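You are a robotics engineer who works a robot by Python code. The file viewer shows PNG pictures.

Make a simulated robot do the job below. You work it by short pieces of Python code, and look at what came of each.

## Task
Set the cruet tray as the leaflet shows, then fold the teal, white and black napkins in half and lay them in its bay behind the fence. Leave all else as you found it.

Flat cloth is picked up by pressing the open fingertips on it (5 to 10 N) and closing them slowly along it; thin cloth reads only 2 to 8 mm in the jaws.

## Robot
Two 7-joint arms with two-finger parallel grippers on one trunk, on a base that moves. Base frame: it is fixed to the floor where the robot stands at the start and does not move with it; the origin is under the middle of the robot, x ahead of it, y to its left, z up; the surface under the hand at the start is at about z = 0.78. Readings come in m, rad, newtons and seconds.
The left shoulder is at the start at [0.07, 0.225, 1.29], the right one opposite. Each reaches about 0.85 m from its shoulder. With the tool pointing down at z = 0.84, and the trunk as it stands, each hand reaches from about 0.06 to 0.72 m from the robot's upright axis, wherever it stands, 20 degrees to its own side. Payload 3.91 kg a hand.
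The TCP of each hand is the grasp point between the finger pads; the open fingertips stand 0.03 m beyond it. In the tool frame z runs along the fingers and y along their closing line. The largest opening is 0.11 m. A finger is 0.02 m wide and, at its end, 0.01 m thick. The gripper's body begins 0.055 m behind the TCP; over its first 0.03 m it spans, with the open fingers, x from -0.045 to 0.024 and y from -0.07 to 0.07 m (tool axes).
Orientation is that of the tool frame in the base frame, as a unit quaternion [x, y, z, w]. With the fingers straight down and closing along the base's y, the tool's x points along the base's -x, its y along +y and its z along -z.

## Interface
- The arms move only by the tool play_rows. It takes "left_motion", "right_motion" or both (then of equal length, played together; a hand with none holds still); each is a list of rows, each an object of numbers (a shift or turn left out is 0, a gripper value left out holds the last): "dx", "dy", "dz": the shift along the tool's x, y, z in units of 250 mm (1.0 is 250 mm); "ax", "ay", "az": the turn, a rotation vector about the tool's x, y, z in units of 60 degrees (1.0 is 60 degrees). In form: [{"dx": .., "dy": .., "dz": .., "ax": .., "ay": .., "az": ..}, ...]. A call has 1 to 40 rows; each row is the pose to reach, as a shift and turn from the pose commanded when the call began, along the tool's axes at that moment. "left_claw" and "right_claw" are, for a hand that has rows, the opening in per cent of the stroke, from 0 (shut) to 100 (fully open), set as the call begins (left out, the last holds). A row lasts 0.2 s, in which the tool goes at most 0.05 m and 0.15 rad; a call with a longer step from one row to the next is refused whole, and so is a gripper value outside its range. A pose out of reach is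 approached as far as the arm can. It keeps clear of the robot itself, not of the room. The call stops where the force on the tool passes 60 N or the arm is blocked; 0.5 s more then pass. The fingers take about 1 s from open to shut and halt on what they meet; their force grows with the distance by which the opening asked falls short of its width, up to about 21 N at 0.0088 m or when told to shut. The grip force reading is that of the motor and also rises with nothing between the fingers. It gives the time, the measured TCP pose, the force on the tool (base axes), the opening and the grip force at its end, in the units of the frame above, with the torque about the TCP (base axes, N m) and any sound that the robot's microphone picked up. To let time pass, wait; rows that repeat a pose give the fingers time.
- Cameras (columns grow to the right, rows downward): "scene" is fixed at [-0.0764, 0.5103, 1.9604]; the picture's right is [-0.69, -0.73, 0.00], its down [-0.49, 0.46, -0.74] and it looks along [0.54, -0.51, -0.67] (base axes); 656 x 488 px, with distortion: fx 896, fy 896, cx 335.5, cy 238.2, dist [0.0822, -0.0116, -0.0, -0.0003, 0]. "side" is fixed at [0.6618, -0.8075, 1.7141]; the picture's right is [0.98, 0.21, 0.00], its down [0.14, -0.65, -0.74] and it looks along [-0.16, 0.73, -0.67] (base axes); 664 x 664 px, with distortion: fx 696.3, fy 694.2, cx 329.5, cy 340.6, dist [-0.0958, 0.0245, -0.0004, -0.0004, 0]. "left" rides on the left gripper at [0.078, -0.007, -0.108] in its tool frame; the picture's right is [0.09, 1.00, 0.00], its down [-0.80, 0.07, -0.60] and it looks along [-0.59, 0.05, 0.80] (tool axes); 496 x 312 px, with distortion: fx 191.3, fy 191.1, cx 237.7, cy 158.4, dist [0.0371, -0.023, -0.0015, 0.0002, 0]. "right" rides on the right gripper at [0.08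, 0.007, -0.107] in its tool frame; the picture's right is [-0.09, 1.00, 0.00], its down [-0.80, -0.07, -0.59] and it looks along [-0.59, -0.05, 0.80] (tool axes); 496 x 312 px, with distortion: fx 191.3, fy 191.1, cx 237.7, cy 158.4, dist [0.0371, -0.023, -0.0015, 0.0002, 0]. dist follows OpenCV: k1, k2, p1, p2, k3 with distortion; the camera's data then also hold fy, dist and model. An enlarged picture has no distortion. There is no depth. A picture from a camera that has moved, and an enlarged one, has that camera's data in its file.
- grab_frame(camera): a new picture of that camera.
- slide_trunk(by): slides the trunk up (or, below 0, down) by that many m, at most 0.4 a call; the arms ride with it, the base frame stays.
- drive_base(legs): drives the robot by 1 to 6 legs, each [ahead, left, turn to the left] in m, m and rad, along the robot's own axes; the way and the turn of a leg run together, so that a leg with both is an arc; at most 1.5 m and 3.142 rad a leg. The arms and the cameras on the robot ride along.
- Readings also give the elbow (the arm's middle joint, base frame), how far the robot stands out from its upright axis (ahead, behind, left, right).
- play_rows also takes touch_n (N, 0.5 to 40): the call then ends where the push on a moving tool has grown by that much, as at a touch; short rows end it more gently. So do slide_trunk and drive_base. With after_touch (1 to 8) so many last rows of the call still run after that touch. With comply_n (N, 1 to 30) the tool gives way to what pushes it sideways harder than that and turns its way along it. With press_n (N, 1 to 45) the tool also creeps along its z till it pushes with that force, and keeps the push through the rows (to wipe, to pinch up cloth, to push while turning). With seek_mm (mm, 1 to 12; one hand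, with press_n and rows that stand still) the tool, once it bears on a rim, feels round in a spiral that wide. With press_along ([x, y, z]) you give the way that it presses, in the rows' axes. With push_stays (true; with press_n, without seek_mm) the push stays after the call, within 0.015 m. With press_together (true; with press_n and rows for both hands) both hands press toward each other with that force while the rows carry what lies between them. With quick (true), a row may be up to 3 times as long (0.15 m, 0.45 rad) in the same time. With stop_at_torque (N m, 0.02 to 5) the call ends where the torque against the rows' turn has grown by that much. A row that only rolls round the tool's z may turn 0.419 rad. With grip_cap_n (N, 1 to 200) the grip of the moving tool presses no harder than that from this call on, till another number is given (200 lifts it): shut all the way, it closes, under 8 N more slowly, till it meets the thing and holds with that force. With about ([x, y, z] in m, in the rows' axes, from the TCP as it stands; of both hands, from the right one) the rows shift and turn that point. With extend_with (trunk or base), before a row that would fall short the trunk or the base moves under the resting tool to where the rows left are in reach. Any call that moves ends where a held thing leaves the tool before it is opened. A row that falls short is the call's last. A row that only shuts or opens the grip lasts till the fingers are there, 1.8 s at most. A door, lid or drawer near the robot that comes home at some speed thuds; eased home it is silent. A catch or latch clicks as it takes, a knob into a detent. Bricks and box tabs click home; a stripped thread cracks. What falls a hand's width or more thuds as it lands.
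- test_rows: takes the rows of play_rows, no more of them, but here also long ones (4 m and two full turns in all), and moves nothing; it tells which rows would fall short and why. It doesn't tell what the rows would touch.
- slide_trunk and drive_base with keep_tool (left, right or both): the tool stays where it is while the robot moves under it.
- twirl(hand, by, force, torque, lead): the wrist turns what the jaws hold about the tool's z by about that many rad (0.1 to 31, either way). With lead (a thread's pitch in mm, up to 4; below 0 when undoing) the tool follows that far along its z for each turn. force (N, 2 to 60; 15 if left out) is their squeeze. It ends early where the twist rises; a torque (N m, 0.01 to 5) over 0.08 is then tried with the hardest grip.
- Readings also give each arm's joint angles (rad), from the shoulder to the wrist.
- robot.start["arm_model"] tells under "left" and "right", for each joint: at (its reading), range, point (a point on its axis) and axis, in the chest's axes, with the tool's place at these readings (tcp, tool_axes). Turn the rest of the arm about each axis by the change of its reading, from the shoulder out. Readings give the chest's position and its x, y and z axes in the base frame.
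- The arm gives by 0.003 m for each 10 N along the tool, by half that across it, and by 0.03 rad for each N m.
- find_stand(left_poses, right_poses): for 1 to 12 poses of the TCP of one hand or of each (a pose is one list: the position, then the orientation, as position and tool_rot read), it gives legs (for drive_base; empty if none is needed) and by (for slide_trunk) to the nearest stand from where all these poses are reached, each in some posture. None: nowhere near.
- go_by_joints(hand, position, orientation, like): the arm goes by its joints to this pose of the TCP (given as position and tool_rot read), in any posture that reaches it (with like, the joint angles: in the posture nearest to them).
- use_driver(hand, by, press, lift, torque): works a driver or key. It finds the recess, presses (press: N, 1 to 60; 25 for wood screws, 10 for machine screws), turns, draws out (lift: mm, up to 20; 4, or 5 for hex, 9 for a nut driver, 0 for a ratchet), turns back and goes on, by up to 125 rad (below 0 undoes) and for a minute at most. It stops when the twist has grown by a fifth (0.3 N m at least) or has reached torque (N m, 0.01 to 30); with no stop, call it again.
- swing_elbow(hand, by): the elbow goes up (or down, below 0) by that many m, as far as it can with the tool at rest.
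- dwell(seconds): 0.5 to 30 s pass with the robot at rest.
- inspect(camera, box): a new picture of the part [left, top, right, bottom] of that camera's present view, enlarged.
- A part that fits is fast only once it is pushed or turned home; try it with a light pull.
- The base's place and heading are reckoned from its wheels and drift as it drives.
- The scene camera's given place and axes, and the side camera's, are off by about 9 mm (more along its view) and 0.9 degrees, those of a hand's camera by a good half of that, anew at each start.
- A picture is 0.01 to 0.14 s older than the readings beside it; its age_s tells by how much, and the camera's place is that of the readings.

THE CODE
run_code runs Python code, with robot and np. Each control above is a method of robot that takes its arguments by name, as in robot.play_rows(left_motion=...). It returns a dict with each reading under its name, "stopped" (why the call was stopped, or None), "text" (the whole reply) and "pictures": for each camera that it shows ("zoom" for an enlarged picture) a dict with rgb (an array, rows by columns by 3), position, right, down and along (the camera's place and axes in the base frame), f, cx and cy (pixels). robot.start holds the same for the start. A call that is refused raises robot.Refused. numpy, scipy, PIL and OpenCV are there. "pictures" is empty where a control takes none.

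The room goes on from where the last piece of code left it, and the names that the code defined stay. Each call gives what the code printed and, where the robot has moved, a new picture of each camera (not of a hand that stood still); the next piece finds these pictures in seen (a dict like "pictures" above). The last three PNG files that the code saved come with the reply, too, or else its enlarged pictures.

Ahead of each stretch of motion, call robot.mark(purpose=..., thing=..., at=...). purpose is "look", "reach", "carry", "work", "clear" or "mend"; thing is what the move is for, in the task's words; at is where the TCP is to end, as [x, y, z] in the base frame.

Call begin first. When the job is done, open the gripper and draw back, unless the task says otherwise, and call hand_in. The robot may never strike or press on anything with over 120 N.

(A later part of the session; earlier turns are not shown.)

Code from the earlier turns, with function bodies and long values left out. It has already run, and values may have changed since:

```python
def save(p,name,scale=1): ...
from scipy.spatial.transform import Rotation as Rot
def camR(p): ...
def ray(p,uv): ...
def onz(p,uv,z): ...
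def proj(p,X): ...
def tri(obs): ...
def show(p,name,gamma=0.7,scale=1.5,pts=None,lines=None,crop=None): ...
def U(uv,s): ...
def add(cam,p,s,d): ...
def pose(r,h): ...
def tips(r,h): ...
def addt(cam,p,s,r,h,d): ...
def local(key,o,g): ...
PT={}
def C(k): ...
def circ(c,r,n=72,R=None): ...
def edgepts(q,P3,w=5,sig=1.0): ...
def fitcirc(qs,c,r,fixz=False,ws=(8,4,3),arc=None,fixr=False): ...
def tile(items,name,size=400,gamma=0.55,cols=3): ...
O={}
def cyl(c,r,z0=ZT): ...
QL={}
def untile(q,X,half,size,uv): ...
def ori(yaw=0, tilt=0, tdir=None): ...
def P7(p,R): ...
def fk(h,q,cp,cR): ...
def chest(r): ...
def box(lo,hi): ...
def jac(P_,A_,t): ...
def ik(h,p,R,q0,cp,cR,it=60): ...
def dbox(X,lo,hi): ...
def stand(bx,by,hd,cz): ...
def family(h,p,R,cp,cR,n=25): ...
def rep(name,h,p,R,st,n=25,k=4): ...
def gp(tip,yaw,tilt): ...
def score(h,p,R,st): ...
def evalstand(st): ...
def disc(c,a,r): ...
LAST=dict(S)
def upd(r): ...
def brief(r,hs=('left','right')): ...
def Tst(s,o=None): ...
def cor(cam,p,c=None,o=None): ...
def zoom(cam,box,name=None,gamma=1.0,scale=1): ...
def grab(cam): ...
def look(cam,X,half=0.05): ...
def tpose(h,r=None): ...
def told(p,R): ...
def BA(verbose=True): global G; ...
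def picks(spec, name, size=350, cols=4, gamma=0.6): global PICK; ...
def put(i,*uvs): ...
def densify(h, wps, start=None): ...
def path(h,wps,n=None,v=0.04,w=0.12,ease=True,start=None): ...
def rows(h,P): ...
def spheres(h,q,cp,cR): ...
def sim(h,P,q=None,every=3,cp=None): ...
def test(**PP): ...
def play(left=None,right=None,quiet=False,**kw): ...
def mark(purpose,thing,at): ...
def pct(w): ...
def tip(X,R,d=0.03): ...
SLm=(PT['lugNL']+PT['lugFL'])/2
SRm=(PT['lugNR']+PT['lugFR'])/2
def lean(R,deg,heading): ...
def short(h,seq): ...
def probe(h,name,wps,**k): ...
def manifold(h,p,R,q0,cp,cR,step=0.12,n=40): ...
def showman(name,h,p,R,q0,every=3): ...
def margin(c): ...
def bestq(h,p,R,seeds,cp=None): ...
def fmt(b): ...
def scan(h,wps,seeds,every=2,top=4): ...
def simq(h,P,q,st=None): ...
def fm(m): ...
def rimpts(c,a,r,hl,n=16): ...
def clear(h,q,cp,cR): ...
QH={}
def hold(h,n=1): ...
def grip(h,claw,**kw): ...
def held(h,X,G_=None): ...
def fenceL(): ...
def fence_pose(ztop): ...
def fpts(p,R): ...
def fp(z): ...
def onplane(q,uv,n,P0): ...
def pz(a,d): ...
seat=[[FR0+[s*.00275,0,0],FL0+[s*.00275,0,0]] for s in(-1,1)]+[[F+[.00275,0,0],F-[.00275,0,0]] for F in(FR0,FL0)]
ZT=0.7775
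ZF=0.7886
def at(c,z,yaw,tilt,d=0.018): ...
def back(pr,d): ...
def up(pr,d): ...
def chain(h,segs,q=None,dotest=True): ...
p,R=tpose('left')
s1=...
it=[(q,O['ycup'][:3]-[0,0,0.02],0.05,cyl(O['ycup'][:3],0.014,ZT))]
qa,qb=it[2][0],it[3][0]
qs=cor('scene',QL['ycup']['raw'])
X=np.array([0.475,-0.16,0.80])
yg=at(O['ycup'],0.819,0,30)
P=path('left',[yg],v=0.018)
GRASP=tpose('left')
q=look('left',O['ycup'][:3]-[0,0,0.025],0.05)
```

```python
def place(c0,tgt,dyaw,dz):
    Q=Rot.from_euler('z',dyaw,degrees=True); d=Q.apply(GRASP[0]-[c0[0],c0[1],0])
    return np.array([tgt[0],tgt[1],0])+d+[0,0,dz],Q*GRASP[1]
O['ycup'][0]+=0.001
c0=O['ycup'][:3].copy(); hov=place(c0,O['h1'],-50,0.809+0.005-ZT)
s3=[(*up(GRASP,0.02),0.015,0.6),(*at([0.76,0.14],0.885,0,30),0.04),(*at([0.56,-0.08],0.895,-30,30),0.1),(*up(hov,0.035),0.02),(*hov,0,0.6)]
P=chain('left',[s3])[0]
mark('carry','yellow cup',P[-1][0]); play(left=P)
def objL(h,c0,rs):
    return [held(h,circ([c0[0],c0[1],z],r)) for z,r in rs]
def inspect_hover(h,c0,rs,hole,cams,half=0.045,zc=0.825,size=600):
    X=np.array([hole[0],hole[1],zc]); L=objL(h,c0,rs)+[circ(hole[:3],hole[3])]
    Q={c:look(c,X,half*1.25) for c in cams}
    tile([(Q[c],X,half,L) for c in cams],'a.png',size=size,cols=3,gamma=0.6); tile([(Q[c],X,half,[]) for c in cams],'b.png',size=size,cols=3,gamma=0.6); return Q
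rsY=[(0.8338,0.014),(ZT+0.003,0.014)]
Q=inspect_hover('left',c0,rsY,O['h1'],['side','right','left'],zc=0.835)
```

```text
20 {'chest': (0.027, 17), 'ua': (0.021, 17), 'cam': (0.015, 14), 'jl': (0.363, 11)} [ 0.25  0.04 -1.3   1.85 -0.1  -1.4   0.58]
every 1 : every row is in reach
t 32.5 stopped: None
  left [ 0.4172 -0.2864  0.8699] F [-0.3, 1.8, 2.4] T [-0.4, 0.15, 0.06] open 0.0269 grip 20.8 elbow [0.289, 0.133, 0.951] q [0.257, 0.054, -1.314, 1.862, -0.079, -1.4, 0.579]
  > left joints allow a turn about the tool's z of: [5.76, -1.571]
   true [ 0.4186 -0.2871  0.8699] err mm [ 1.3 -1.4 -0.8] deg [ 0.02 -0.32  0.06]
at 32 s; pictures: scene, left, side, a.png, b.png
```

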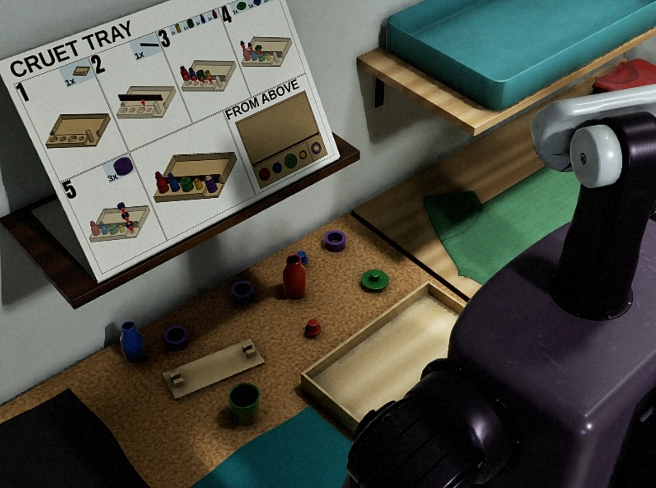

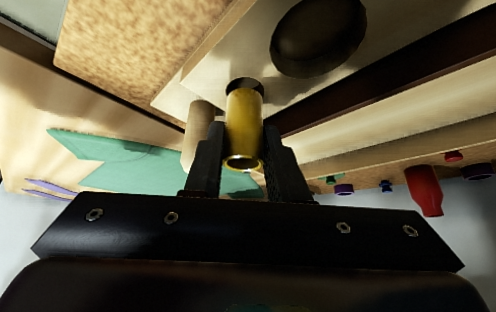

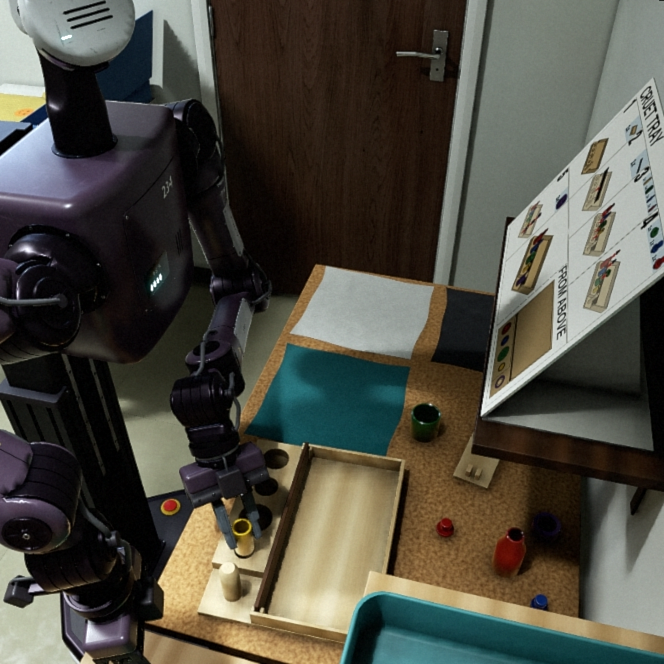

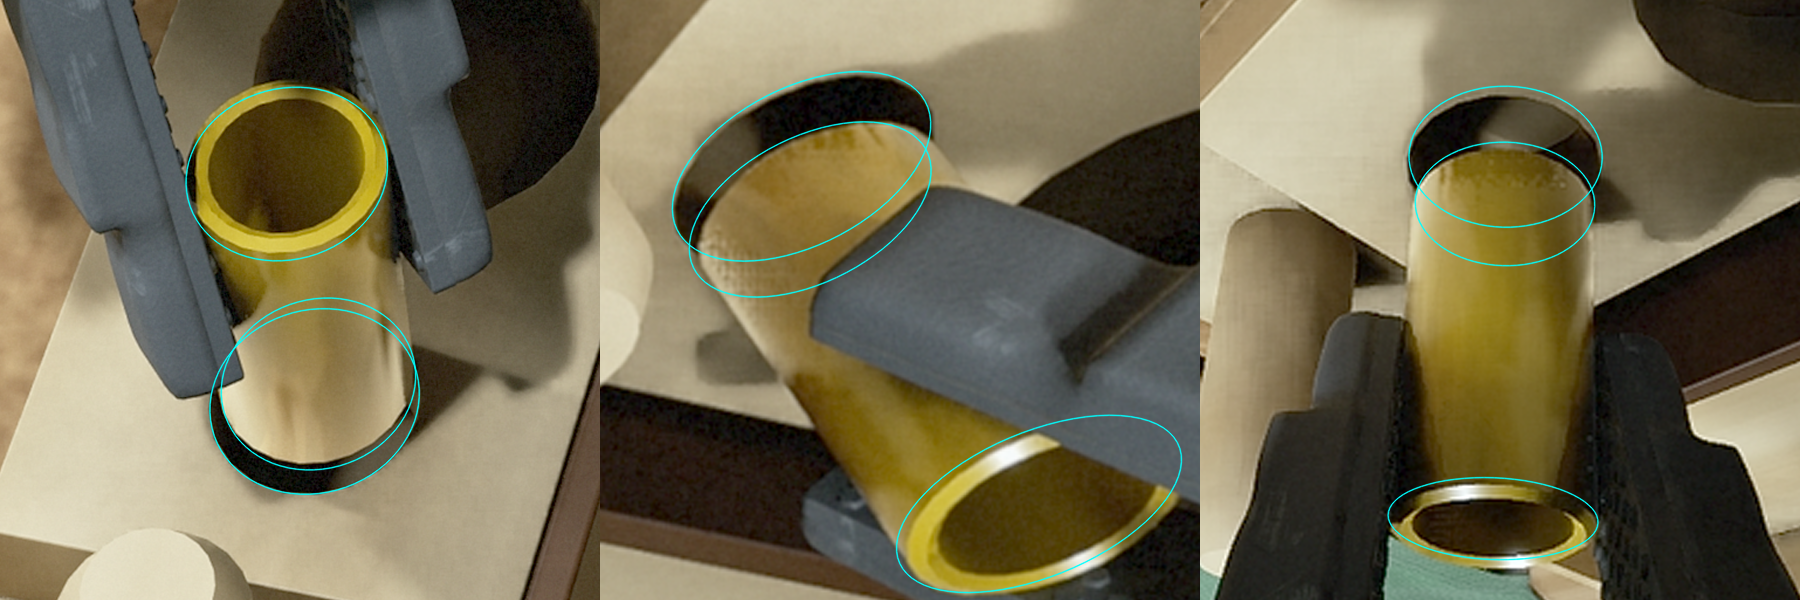

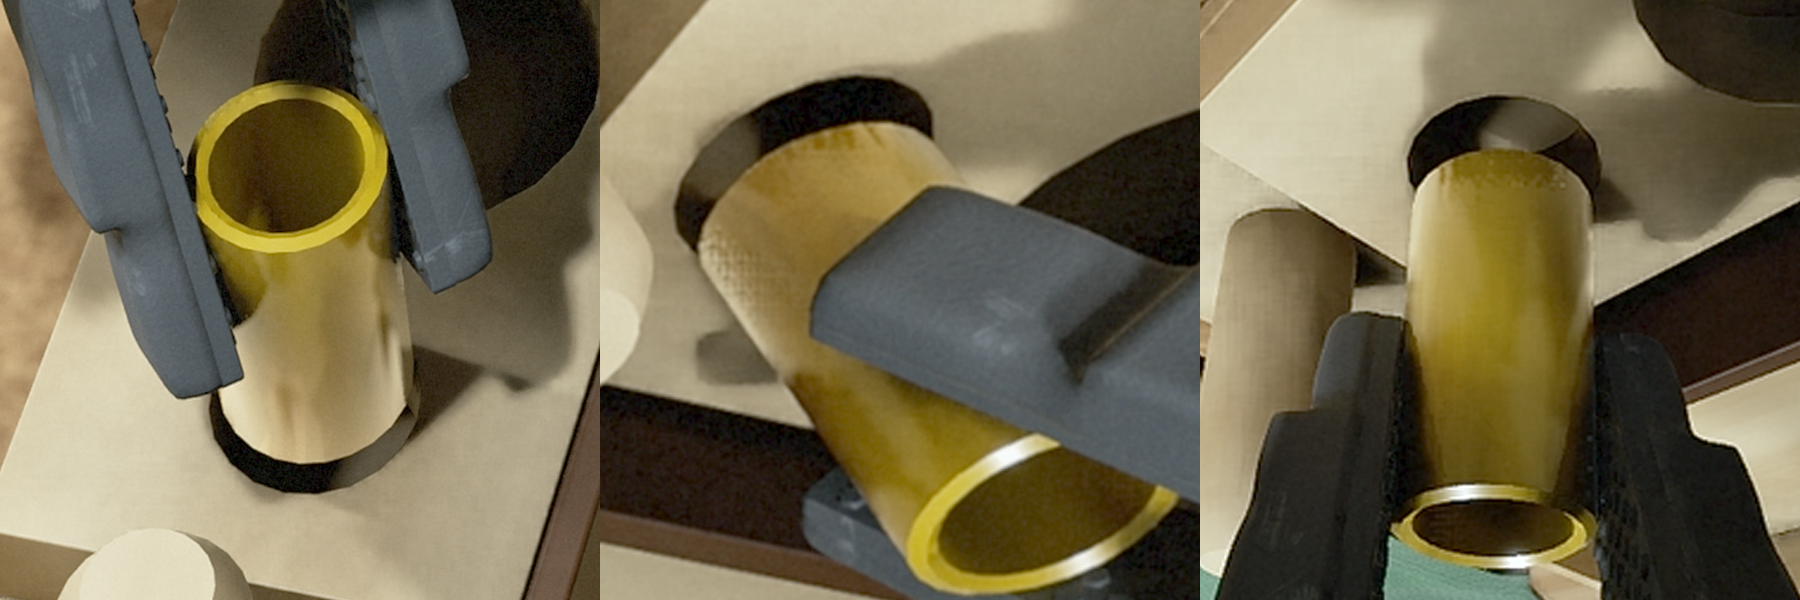

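```python
def mix(a,b,t): return a[0]+(b[0]-a[0])*t,Rot.from_rotvec((b[1]*a[1].inv()).as_rotvec()*t)*a[1]
REF={'left':mix(hov,tpose('left'),0.75),'right':tpose('right')}
def rows(h,P):
    p0,R0=REF[h]; out=[]
    for p,R in P:
        d=R0.inv().apply(p-p0)/0.25; a=(R0.inv()*R).as_rotvec()/(np.pi/3)
        out.append(dict(zip(('dx','dy','dz','ax','ay','az'),[float(x) for x in np.r_[d,a]])))
    return out
def hold(h,n=1): return [REF[h]]*n
def brief(r,hs=('left','right')):
    print('t',r.get('time'),'stopped:',(r['stopped'] or '')[:110])
    for h in hs:
        if h+'_position' in r: print(' ',h,'F',r[h+'_wrist_force'],'T',r.get(h+'_ft_torque'),'open',r[h+'_opening'],'grip',r[h+'_grip_force'],'elbow',r[h+'_elbow'],'q',r[h+'_joint angles'])
    known=('time','left_','right_','trunk travel','robot x','stands out','chest','left joints allow','right joints allow','stopped in row')
    for l in r['text'].split('\n'):
        if not l.startswith(known): print('  >',l)
def play(left=None,right=None,quiet=False,**kw):
    a={}
    if left is not None: a['left_motion']=rows('left',left)
    if right is not None: a['right_motion']=rows('right',right)
    r=upd(robot.play_rows(**a,**kw)); hs=[h for h,P in(('left',left),('right',right)) if P is not None]
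    if not quiet or r['stopped']: brief(r,hs)
    for h,P in(('left',left),('right',right)):
        if P is None: continue
        p,R=tpose(h); e=p-P[-1][0]; er=(R*P[-1][1].inv())
        if not quiet: print('   true',p,'err mm',(e*1000).round(1),'deg',np.degrees(er.as_rotvec()).round(2))
        REF[h]=(p,R) if r['stopped'] or np.linalg.norm(e)>0.003 or er.magnitude()>0.02 or 'press_n' in kw or 'comply_n' in kw else mix(P[-1],(p,R),0.6)
    return r
c0[0]-=0.0005
def descend(h,c0,tgt,dyaw,dz0,dz1,touch=7,step=0.0045,**kw):
    zs=[dz0-0.0005,dz0-0.002]+list(np.linspace(dz0-0.002,dz1,int(np.ceil((dz0-0.002-dz1)/step))+1)[1:])
    P=[place(c0,tgt,dyaw,z) for z in zs]; r=play(**{h:P},touch_n=touch,**kw)
    print('   dz now',(tpose(h)[0][2]-GRASP[0][2]).round(4)); return r
mark('carry','yellow cup',place(c0,O['h1'],-50,ZF-ZT)[0])
descend('left',c0,O['h1'],-50,0.809+0.0045-ZT,ZF-ZT-0.0015); print('want',ZF-ZT)
Q=inspect_hover('left',c0,rsY,O['h1'],['side','right','left'],zc=0.825,size=450)
```

```text
t 34.4 stopped: 
  left F [-0.3, 0.7, 5.5] T [0.05, 0.19, 0.14] open 0.0269 grip 20.9 elbow [0.29, 0.139, 0.951] q [0.262, 0.075, -1.342, 1.817, -0.061, -1.332, 0.592]
   true [ 0.417  -0.2865  0.8463] err mm [-0.6 -0.4  2.5] deg [-0.28 -0.18 -0.02]
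   dz now 0.0121
want 0.011099999999999999
at 34 s; pictures: scene, left, side, a.png, b.png
```

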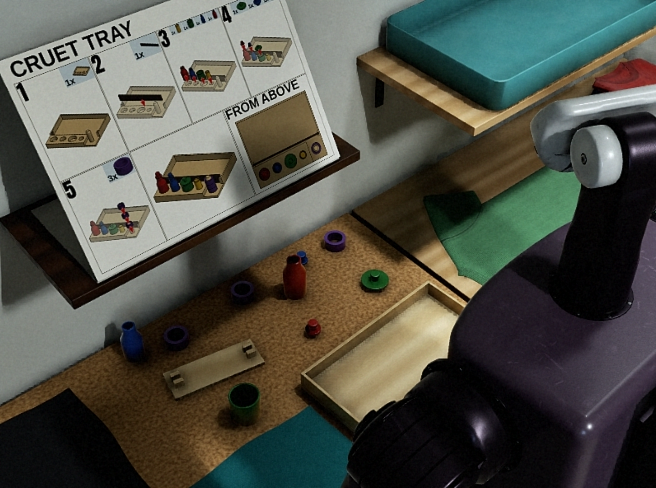

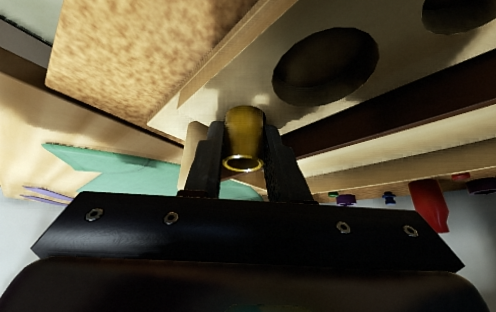

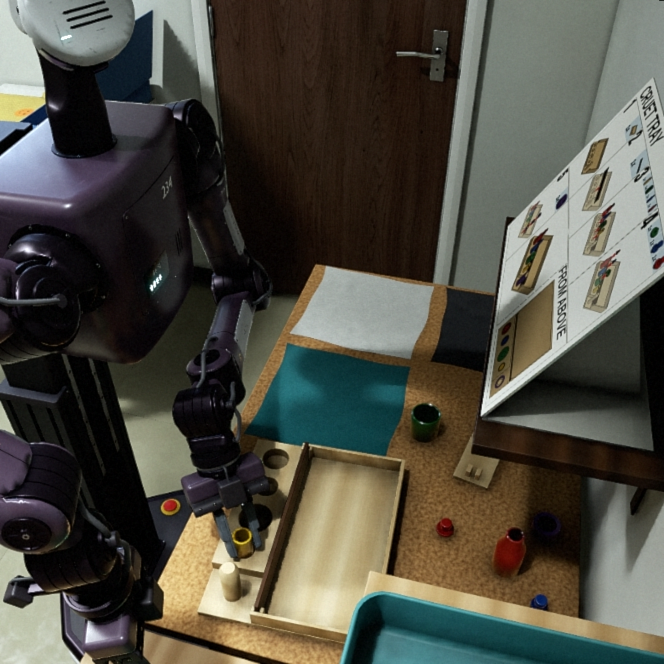

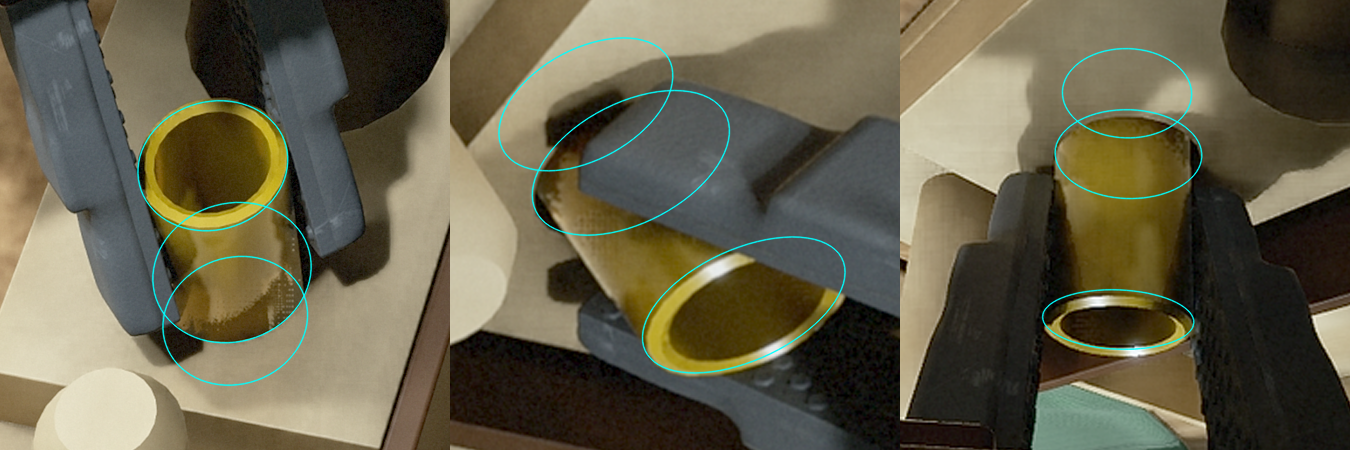

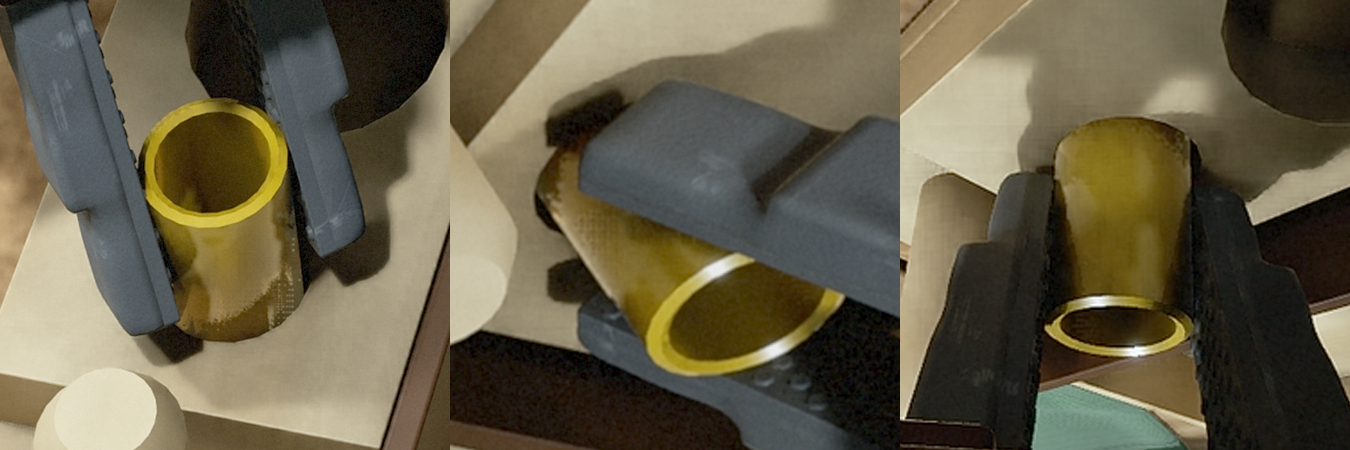

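```python
DZ=0.012
def release(h,thing,w,d=0.045,upz=0.012):
    pr=REF[h]; e=up(back(pr,d),upz); mark('clear',thing,e[0]); grip(h,pct(w),quiet=True)
    return play(**{h:path(h,[(*back(pr,d*0.5),0.01),e],v=0.025)},quiet=True)
release('left','yellow cup',0.039)
gg=at(O['gcup'],0.817,-42,30)
s1=[(np.array([0.52,-0.11,0.905]),ori(-45,30),0.08),back(gg,0.052)]
PP=chain('left',[s1,[gg],[up(gg,0.06),at(O['h2'],0.88,-45,30),at(O['h2'],0.83,-45,30)]])
mark('reach','green pot',PP[0][-1][0]); play(left=PP[0],left_claw=pct(0.072))
q=look('left',O['gcup'][:3]-[0,0,0.02],0.07)
q2=look('side',O['h1'][:3]+[0,0,0.02],0.05)
tile([(q,O['gcup'][:3]-[0,0,0.02],0.06,cyl(O['gcup'][:3],0.025,ZT+0.003)),(q2,O['h1'][:3]+[0,0,0.02],0.04,[circ([*O['h1'][:2],0.8338+DZ],0.014)])],'a.png',size=600,gamma=0.55)
```

```text
12 {'chest': (0.023, 0), 'ua': (-0.036, 10), 'cam': (0.015, 8), 'jl': (0.03, 11)} [ 0.   -0.37 -0.02  1.94  0.71 -1.56 -1.5 ]
3 {'ua': (-0.037, 0), 'cam': (0.02, 1), 'jl': (0.03, 1), 'err': (-0.006, 0)} [ 0.02 -0.32  0.22  1.77 -0.69 -1.38 -0.31]
13 {'cru': (0.029, 12), 'chest': (0.027, 10), 'ua': (-0.034, 3), 'cam': (0.014, 3), 'jl': (0.03, 3), 'err': (-0.03, 2)} [ 0.45  0.21 -1.35  1.93 -0.75 -1.31  1.42]
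every 1 : left hand would fall short: row 8, 9, 10, 11, 12, 13, 14, 15, 16, 17, 18, 19, 20, 24 (row 8: the arm would meet the robot's body; short by 0.034 m and 0.017 rad; another posture of the arm reaches the last pose; )
t 38.8 stopped: 
  left F [-0.7, -0.3, 0.2] T [-0.13, -0.01, 0.18] open 0.0717 grip 0.0 elbow [0.144, 0.085, 0.951] q [-0.281, -0.148, -0.333, 2.162, -0.37, -1.478, -0.161]
  > left hand out of reach, approached as far as the arm can: row 8 (row 8: the arm would meet the robot's body; short by 0.034 m and 0.017 rad)
   true [ 0.5388 -0.0813  0.8975] err mm [ -87.3 -122.9   19.9] deg [ 0.06  0.31 -2.42]
at 39 s; pictures: scene, left, side, a.png
```

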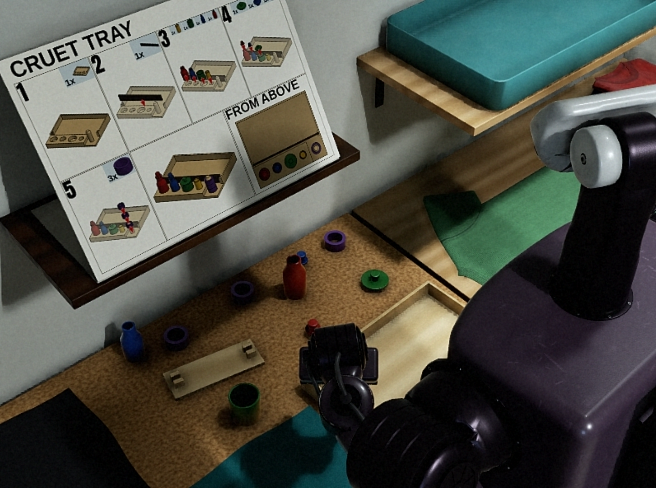

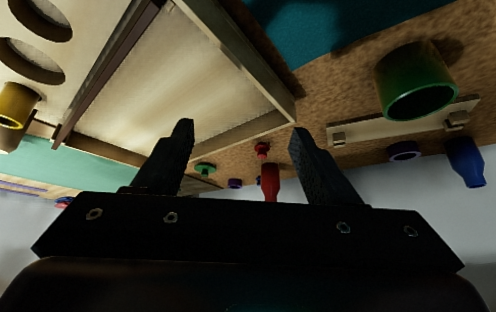

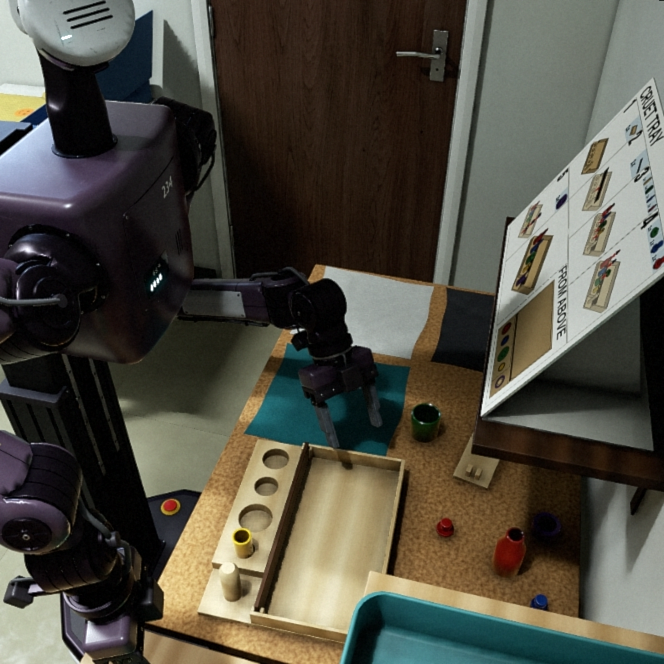

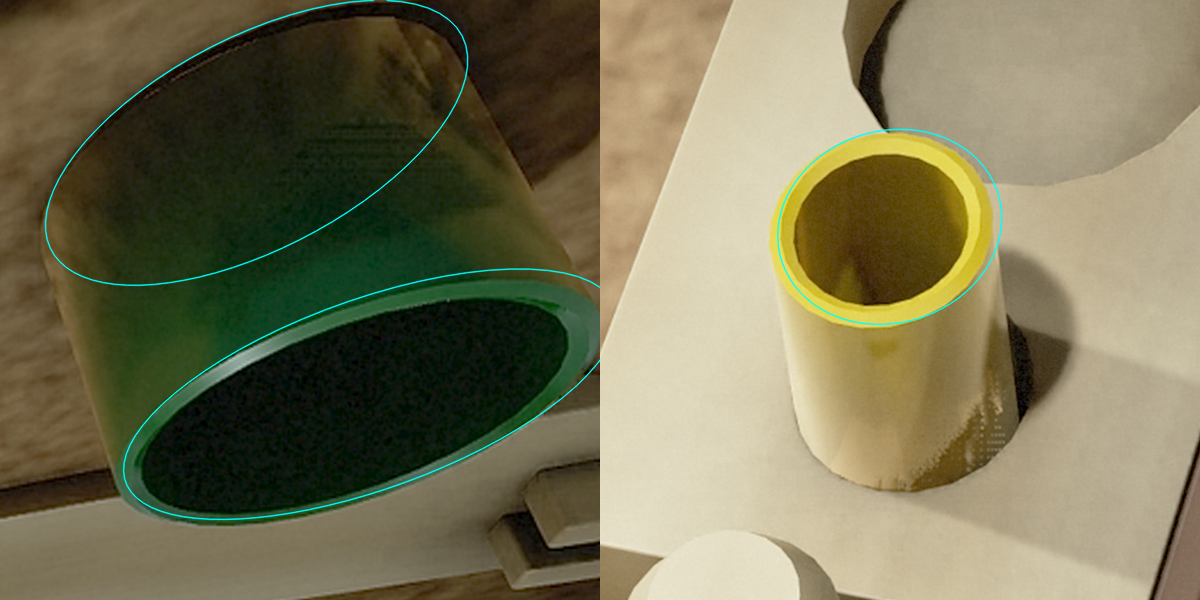

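```python
def chain(h,segs,q=None,dotest=True):
    global OK
    q=np.array(LAST[h+'_joint angles'] if q is None else q); st=None; PP=[]
    for w in segs:
        P=path(h,w,start=st); m,Q=simq(h,P,q); q=Q[-1]; st=P[-1]; PP.append(P); print(len(P),fm(m),q.round(2))
    if dotest:
        A=sum(PP,[]); k=int(np.ceil(len(A)/39)); A=A[k-1::k]+[A[-1]]; t=short(h,A[:40]); print('every',k,':',t[:260]); OK=t.startswith('every')
    return PP
gg=at(O['gcup'],0.817,0,30)
s1=[(np.array([0.575,-0.04,0.895]),ori(-12,30),0.04),back(gg,0.052)]
s3=[(*up(gg,0.03),0.02),(*at([0.57,-0.08],0.885,-15,30),0.08),at(O['h2'],0.885,-45,30),at(O['h2'],0.83,-45,30)]
PP=chain('left',[s1,[gg],s3])
if OK:
    mark('reach','green pot',PP[0][-1][0]); play(left=PP[0])
    q=look('left',O['gcup'][:3]-[0,0,0.02],0.07)
    tile([(q,O['gcup'][:3]-[0,0,0.02],0.06,cyl(O['gcup'][:3],0.025,ZT+0.003))],'a.png',size=600,gamma=0.55)
```

```text
9 {'ua': (0.007, 0), 'cam': (0.018, 6), 'jl': (0.296, 0)} [ 0.03  0.31 -0.54  2.02  0.09 -1.44  0.53]
3 {'cam': (0.022, 0), 'jl': (0.555, 0)} [ 0.06  0.27 -0.53  1.84  0.08 -1.31  0.52]
13 {'cru': (0.029, 12), 'chest': (0.022, 10), 'cam': (0.016, 7), 'jl': (0.384, 6)} [ 0.26  0.24 -1.35  1.97 -0.03 -1.35  0.65]
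every 1 : every row is in reach
t 41.1 stopped: 
  left F [0.6, -0.4, 1.3] T [-0.04, 0.33, -0.05] open 0.0717 grip 0.0 elbow [0.231, 0.219, 0.952] q [0.019, 0.314, -0.532, 2.035, 0.094, -1.443, 0.522]
   true [0.617  0.0186 0.8785] err mm [-0.1  0.4  0.9] deg [-0.17 -0.13  0.08]
at 41 s; pictures: scene, left, side, a.png
```

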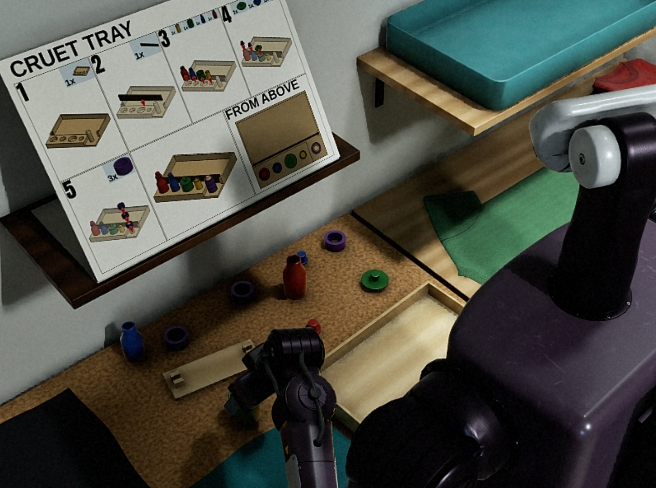

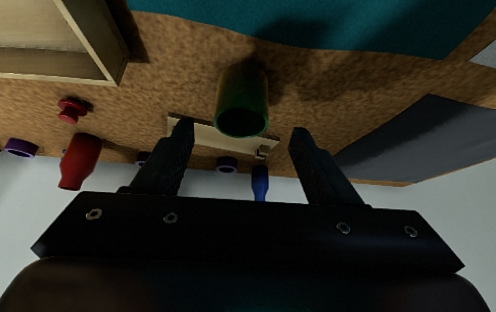

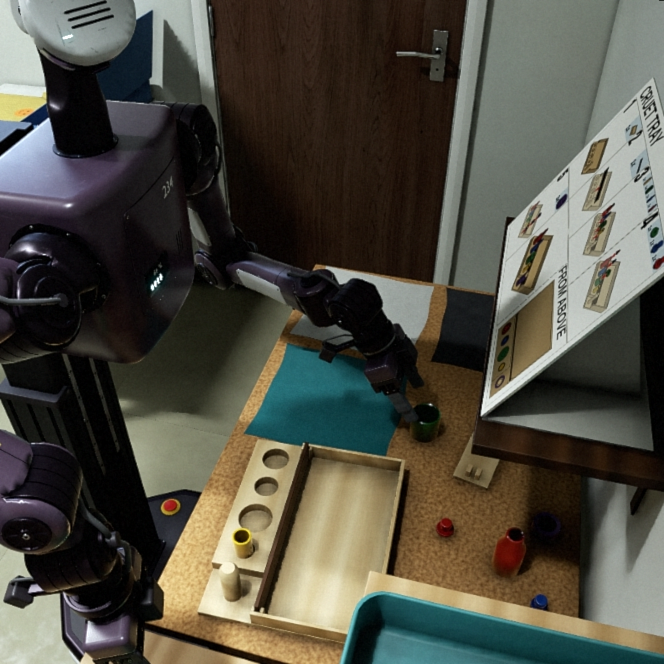

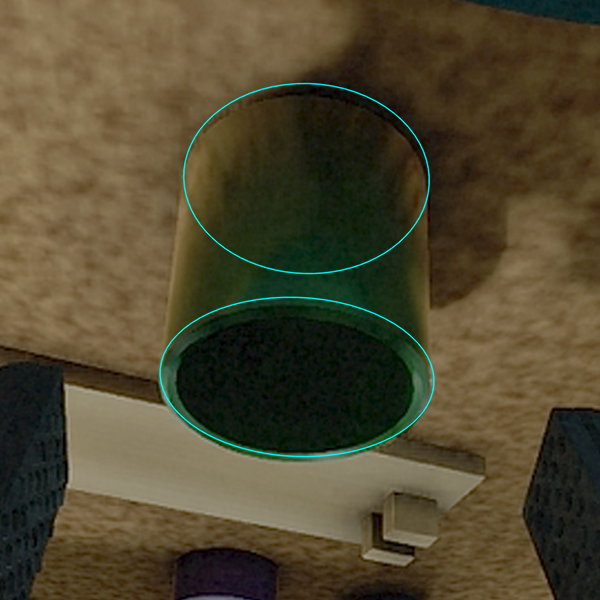

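```python
P=path('left',[gg],v=0.018); mark('reach','green pot',P[-1][0]); play(left=P,quiet=True)
grip('left',0); GRASP=tpose('left')
c0=O['gcup'][:3].copy(); DZH=DZ+0.02+0.005; hov=place(c0,O['h2'],-45,DZH)
s3=[(*up(GRASP,0.05),0.03,0.8),(*place(c0,[0.57,-0.08],-15,0.07),0.08),(*up(hov,0.035),0.02),(*hov,0,0.6)]
P=chain('left',[s3])[0]
rsG=[(0.8289,0.025),(ZT+0.003,0.025)]
if OK and 0.045<LAST['left_opening']<0.052:
    mark('carry','green pot',P[-1][0]); play(left=P)
    Q=inspect_hover('left',c0,rsG,O['h2'],['side','right','left'],half=0.05,zc=0.83)
```

```text
t 43.9 stopped: 
  left F [-0.7, 0.1, -0.3] T [-0.2, 0.14, -0.01] open 0.0483 grip 20.7 elbow [0.24, 0.208, 0.95] q [0.049, 0.274, -0.527, 1.857, 0.084, -1.307, 0.511]
   true [0.6436 0.0181 0.8328] err mm [ 0.4 -0.1  0.1] deg [-0.26 -0.08  0.05]
13 {'chest': (0.02, 10), 'cam': (0.015, 5), 'jl': (0.377, 7)} [ 0.24  0.22 -1.31  2.02 -0.05 -1.41  0.63]
every 1 : every row is in reach
t 47.0 stopped: 
  left F [-2.2, 0.7, 0.7] T [-0.17, -0.17, 0.27] open 0.0483 grip 20.7 elbow [0.287, 0.187, 0.954] q [0.253, 0.234, -1.333, 2.026, -0.03, -1.412, 0.646]
   true [ 0.4162 -0.2303  0.8681] err mm [-0.1 -0.1 -1.7] deg [ 0.2  -0.25  0.05]
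at 47 s; pictures: scene, left, side, a.png, b.png
```

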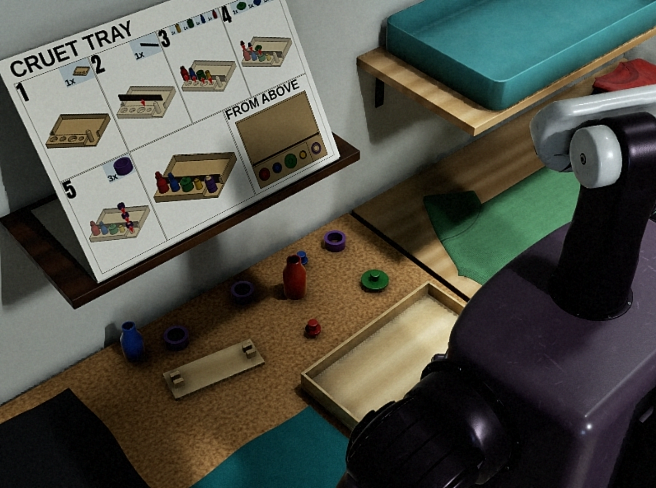

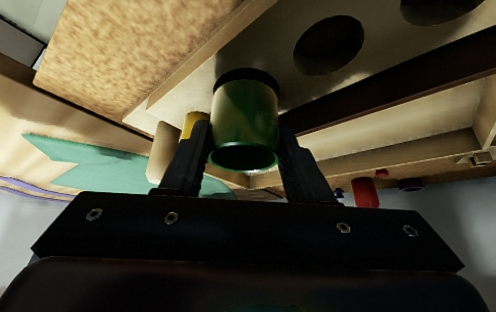

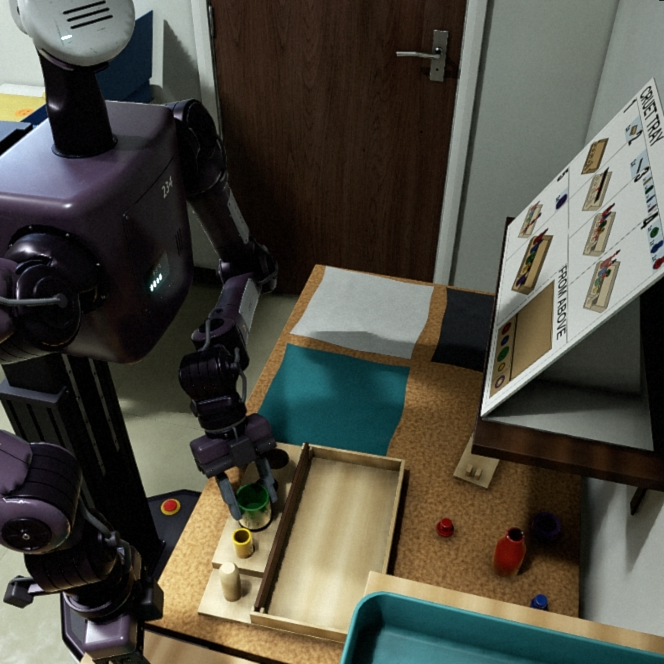

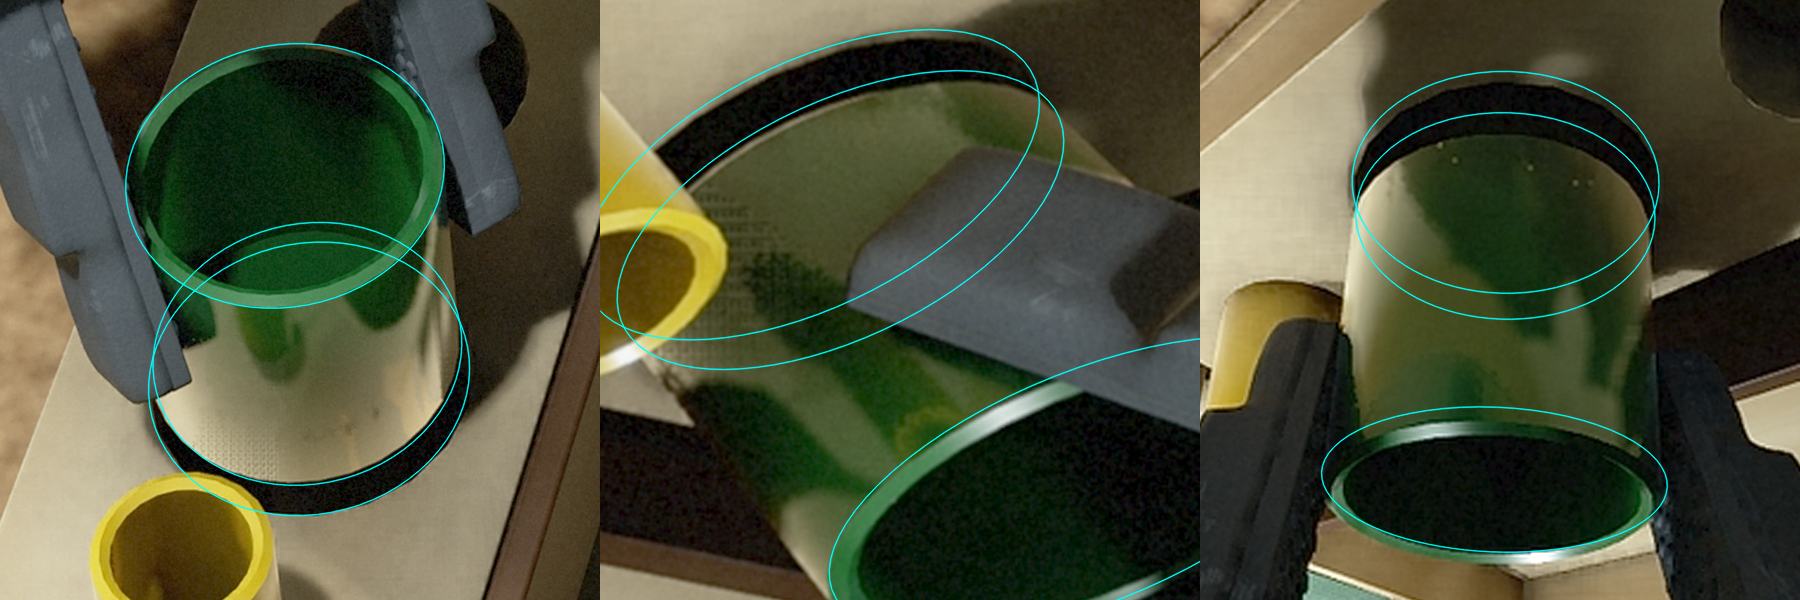

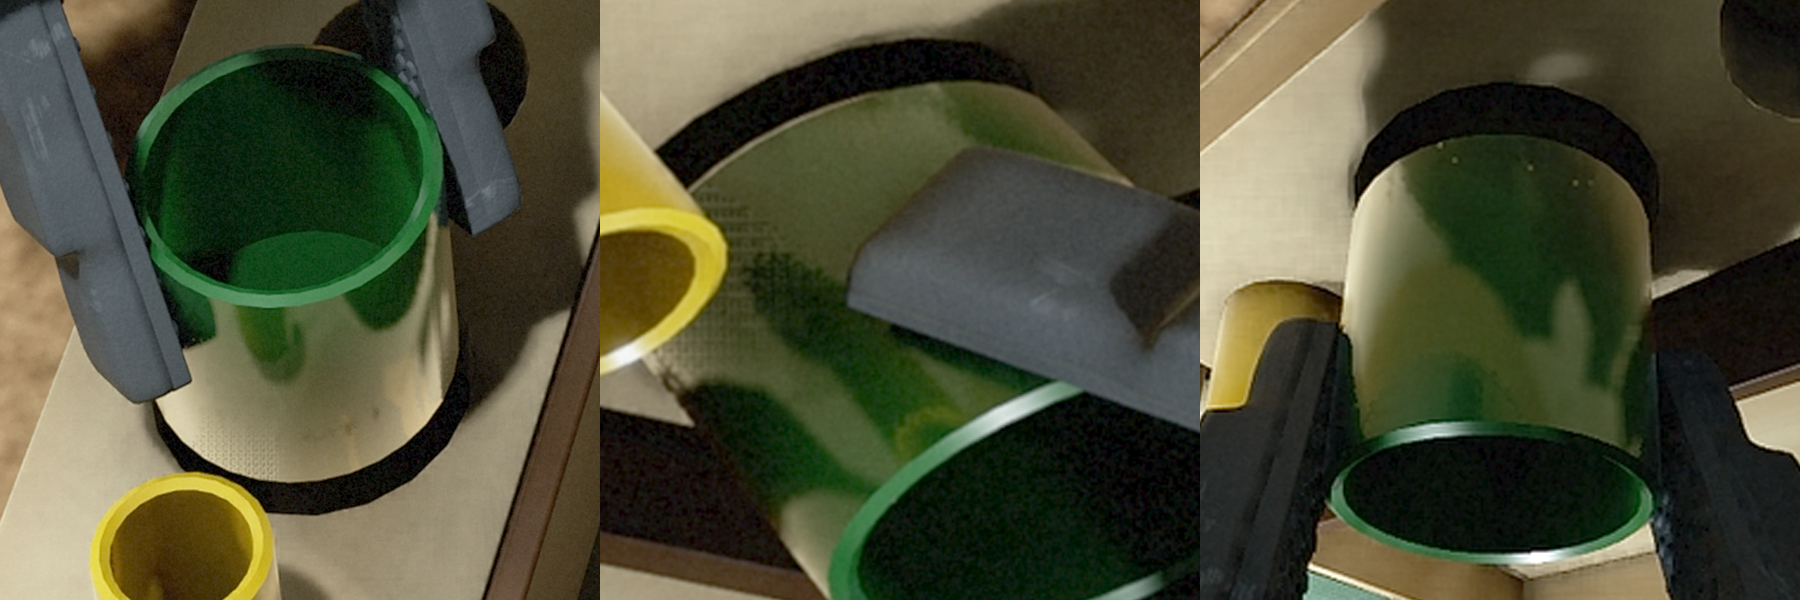

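```python
c0[0]+=0.0004
mark('carry','green pot',place(c0,O['h2'],-45,DZ)[0])
descend('left',c0,O['h2'],-45,DZH-0.0015,DZ-0.0015); print('want',DZ)
Q=inspect_hover('left',c0,rsG,O['h2'],['side','right','left'],half=0.05,zc=0.825,size=400)
```

```text
t 49.0 stopped: 
  left F [-1.2, 1.0, 5.2] T [-0.15, 0.0, 0.34] open 0.0483 grip 20.5 elbow [0.291, 0.193, 0.957] q [0.272, 0.255, -1.375, 1.977, -0.007, -1.347, 0.668]
   true [ 0.4156 -0.2298  0.8446] err mm [-0.4  0.1  1.3] deg [ 0.17 -0.23  0.16]
   dz now 0.0118
want 0.012
at 49 s; pictures: scene, left, side, a.png, b.png
```

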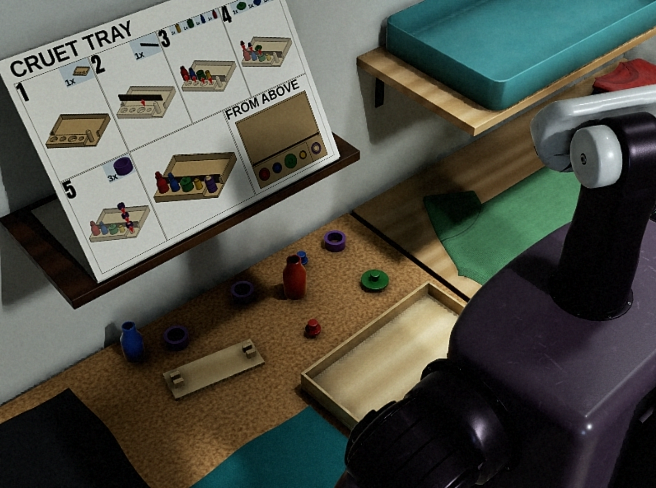

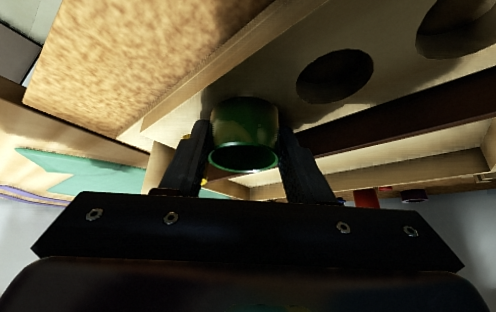

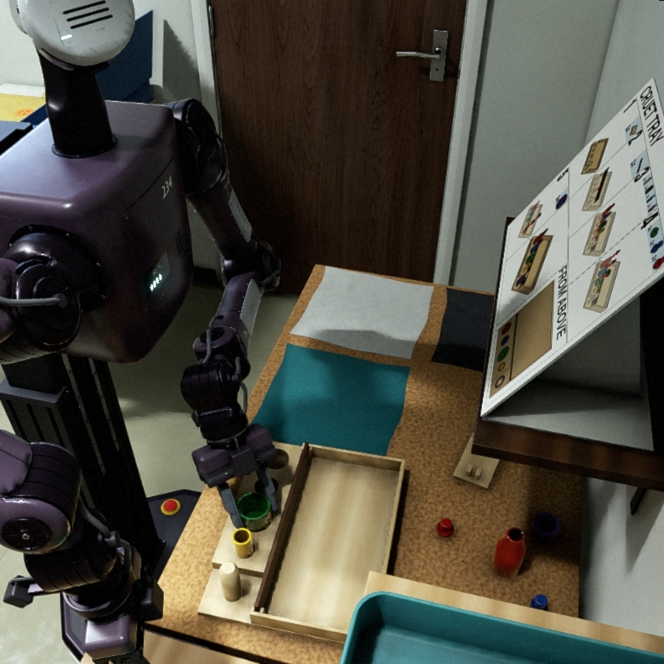

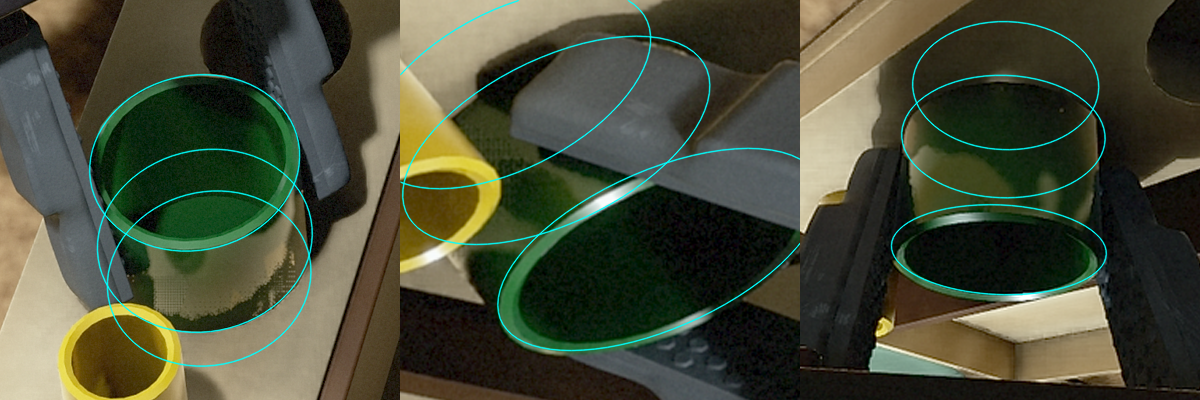

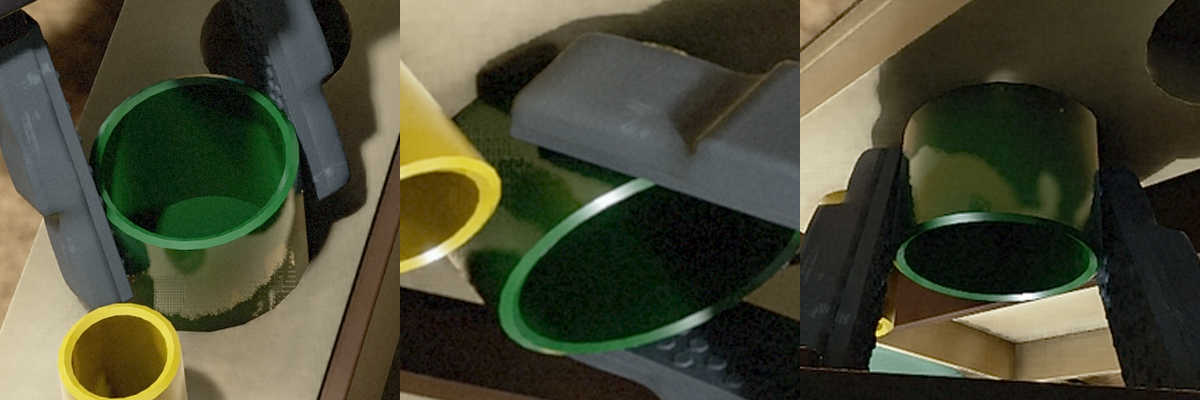

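```python
release('left','green pot',0.059)
bg=at(O['bbot'],0.817,0,32)
s1=[(np.array([0.55,-0.08,0.90]),ori(-18,30),0.08),(np.array([0.74,0.06,0.885]),ori(0,32),0.06),back(bg,0.052)]
s3=[(*up(bg,0.018),0.015),(*at([0.76,0.07],0.865,0,32),0.05),(*at([0.56,-0.06],0.89,-20,32),0.08),at(O['h3'],0.885,-55,32),at(O['h3'],0.83,-55,32)]
PP=chain('left',[s1,[bg],s3])
rsB=[(0.8536,0.011),(ZT+0.003,0.018)]
if OK:
    mark('reach','blue bottle',PP[0][-1][0]); play(left=PP[0],left_claw=pct(0.056))
    q=look('left',O['bbot'][:3]-[0,0,0.04],0.07)
    tile([(q,O['bbot'][:3]-[0,0,0.04],0.06,[circ([*O['bbot'][:2],z],r) for z,r in rsB])],'a.png',size=600,gamma=0.5)
```

```text
16 {'sh1': (0.023, 14), 'chest': (0.017, 0), 'cam': (0.017, 5), 'jl': (0.346, 2)} [ 0.58  0.04 -0.2   1.16 -0.1  -1.18  0.29]
3 {'ua': (0.028, 2), 'jl': (0.418, 2)} [ 0.69  0.02 -0.22  0.87 -0.08 -1.    0.28]
18 {'cru': (0.024, 17), 'chest': (0.021, 15), 'ua': (0.029, 0), 'cam': (0.021, 10), 'jl': (0.249, 14)} [-0.09  0.37 -0.98  2.14 -0.21 -1.21  0.32]
every 1 : every row is in reach
t 55.4 stopped: 
  left F [-1.3, 0.3, 1.0] T [-0.17, 0.03, 0.0] open 0.0563 grip 0.0 elbow [0.387, 0.148, 0.999] q [0.572, 0.054, -0.201, 1.185, -0.162, -1.182, 0.347]
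   true [0.8436 0.0769 0.8745] err mm [ 0.8 -1.1 -1.9] deg [-0.13  0.06 -0.51]
at 55 s; pictures: scene, left, side, a.png
```

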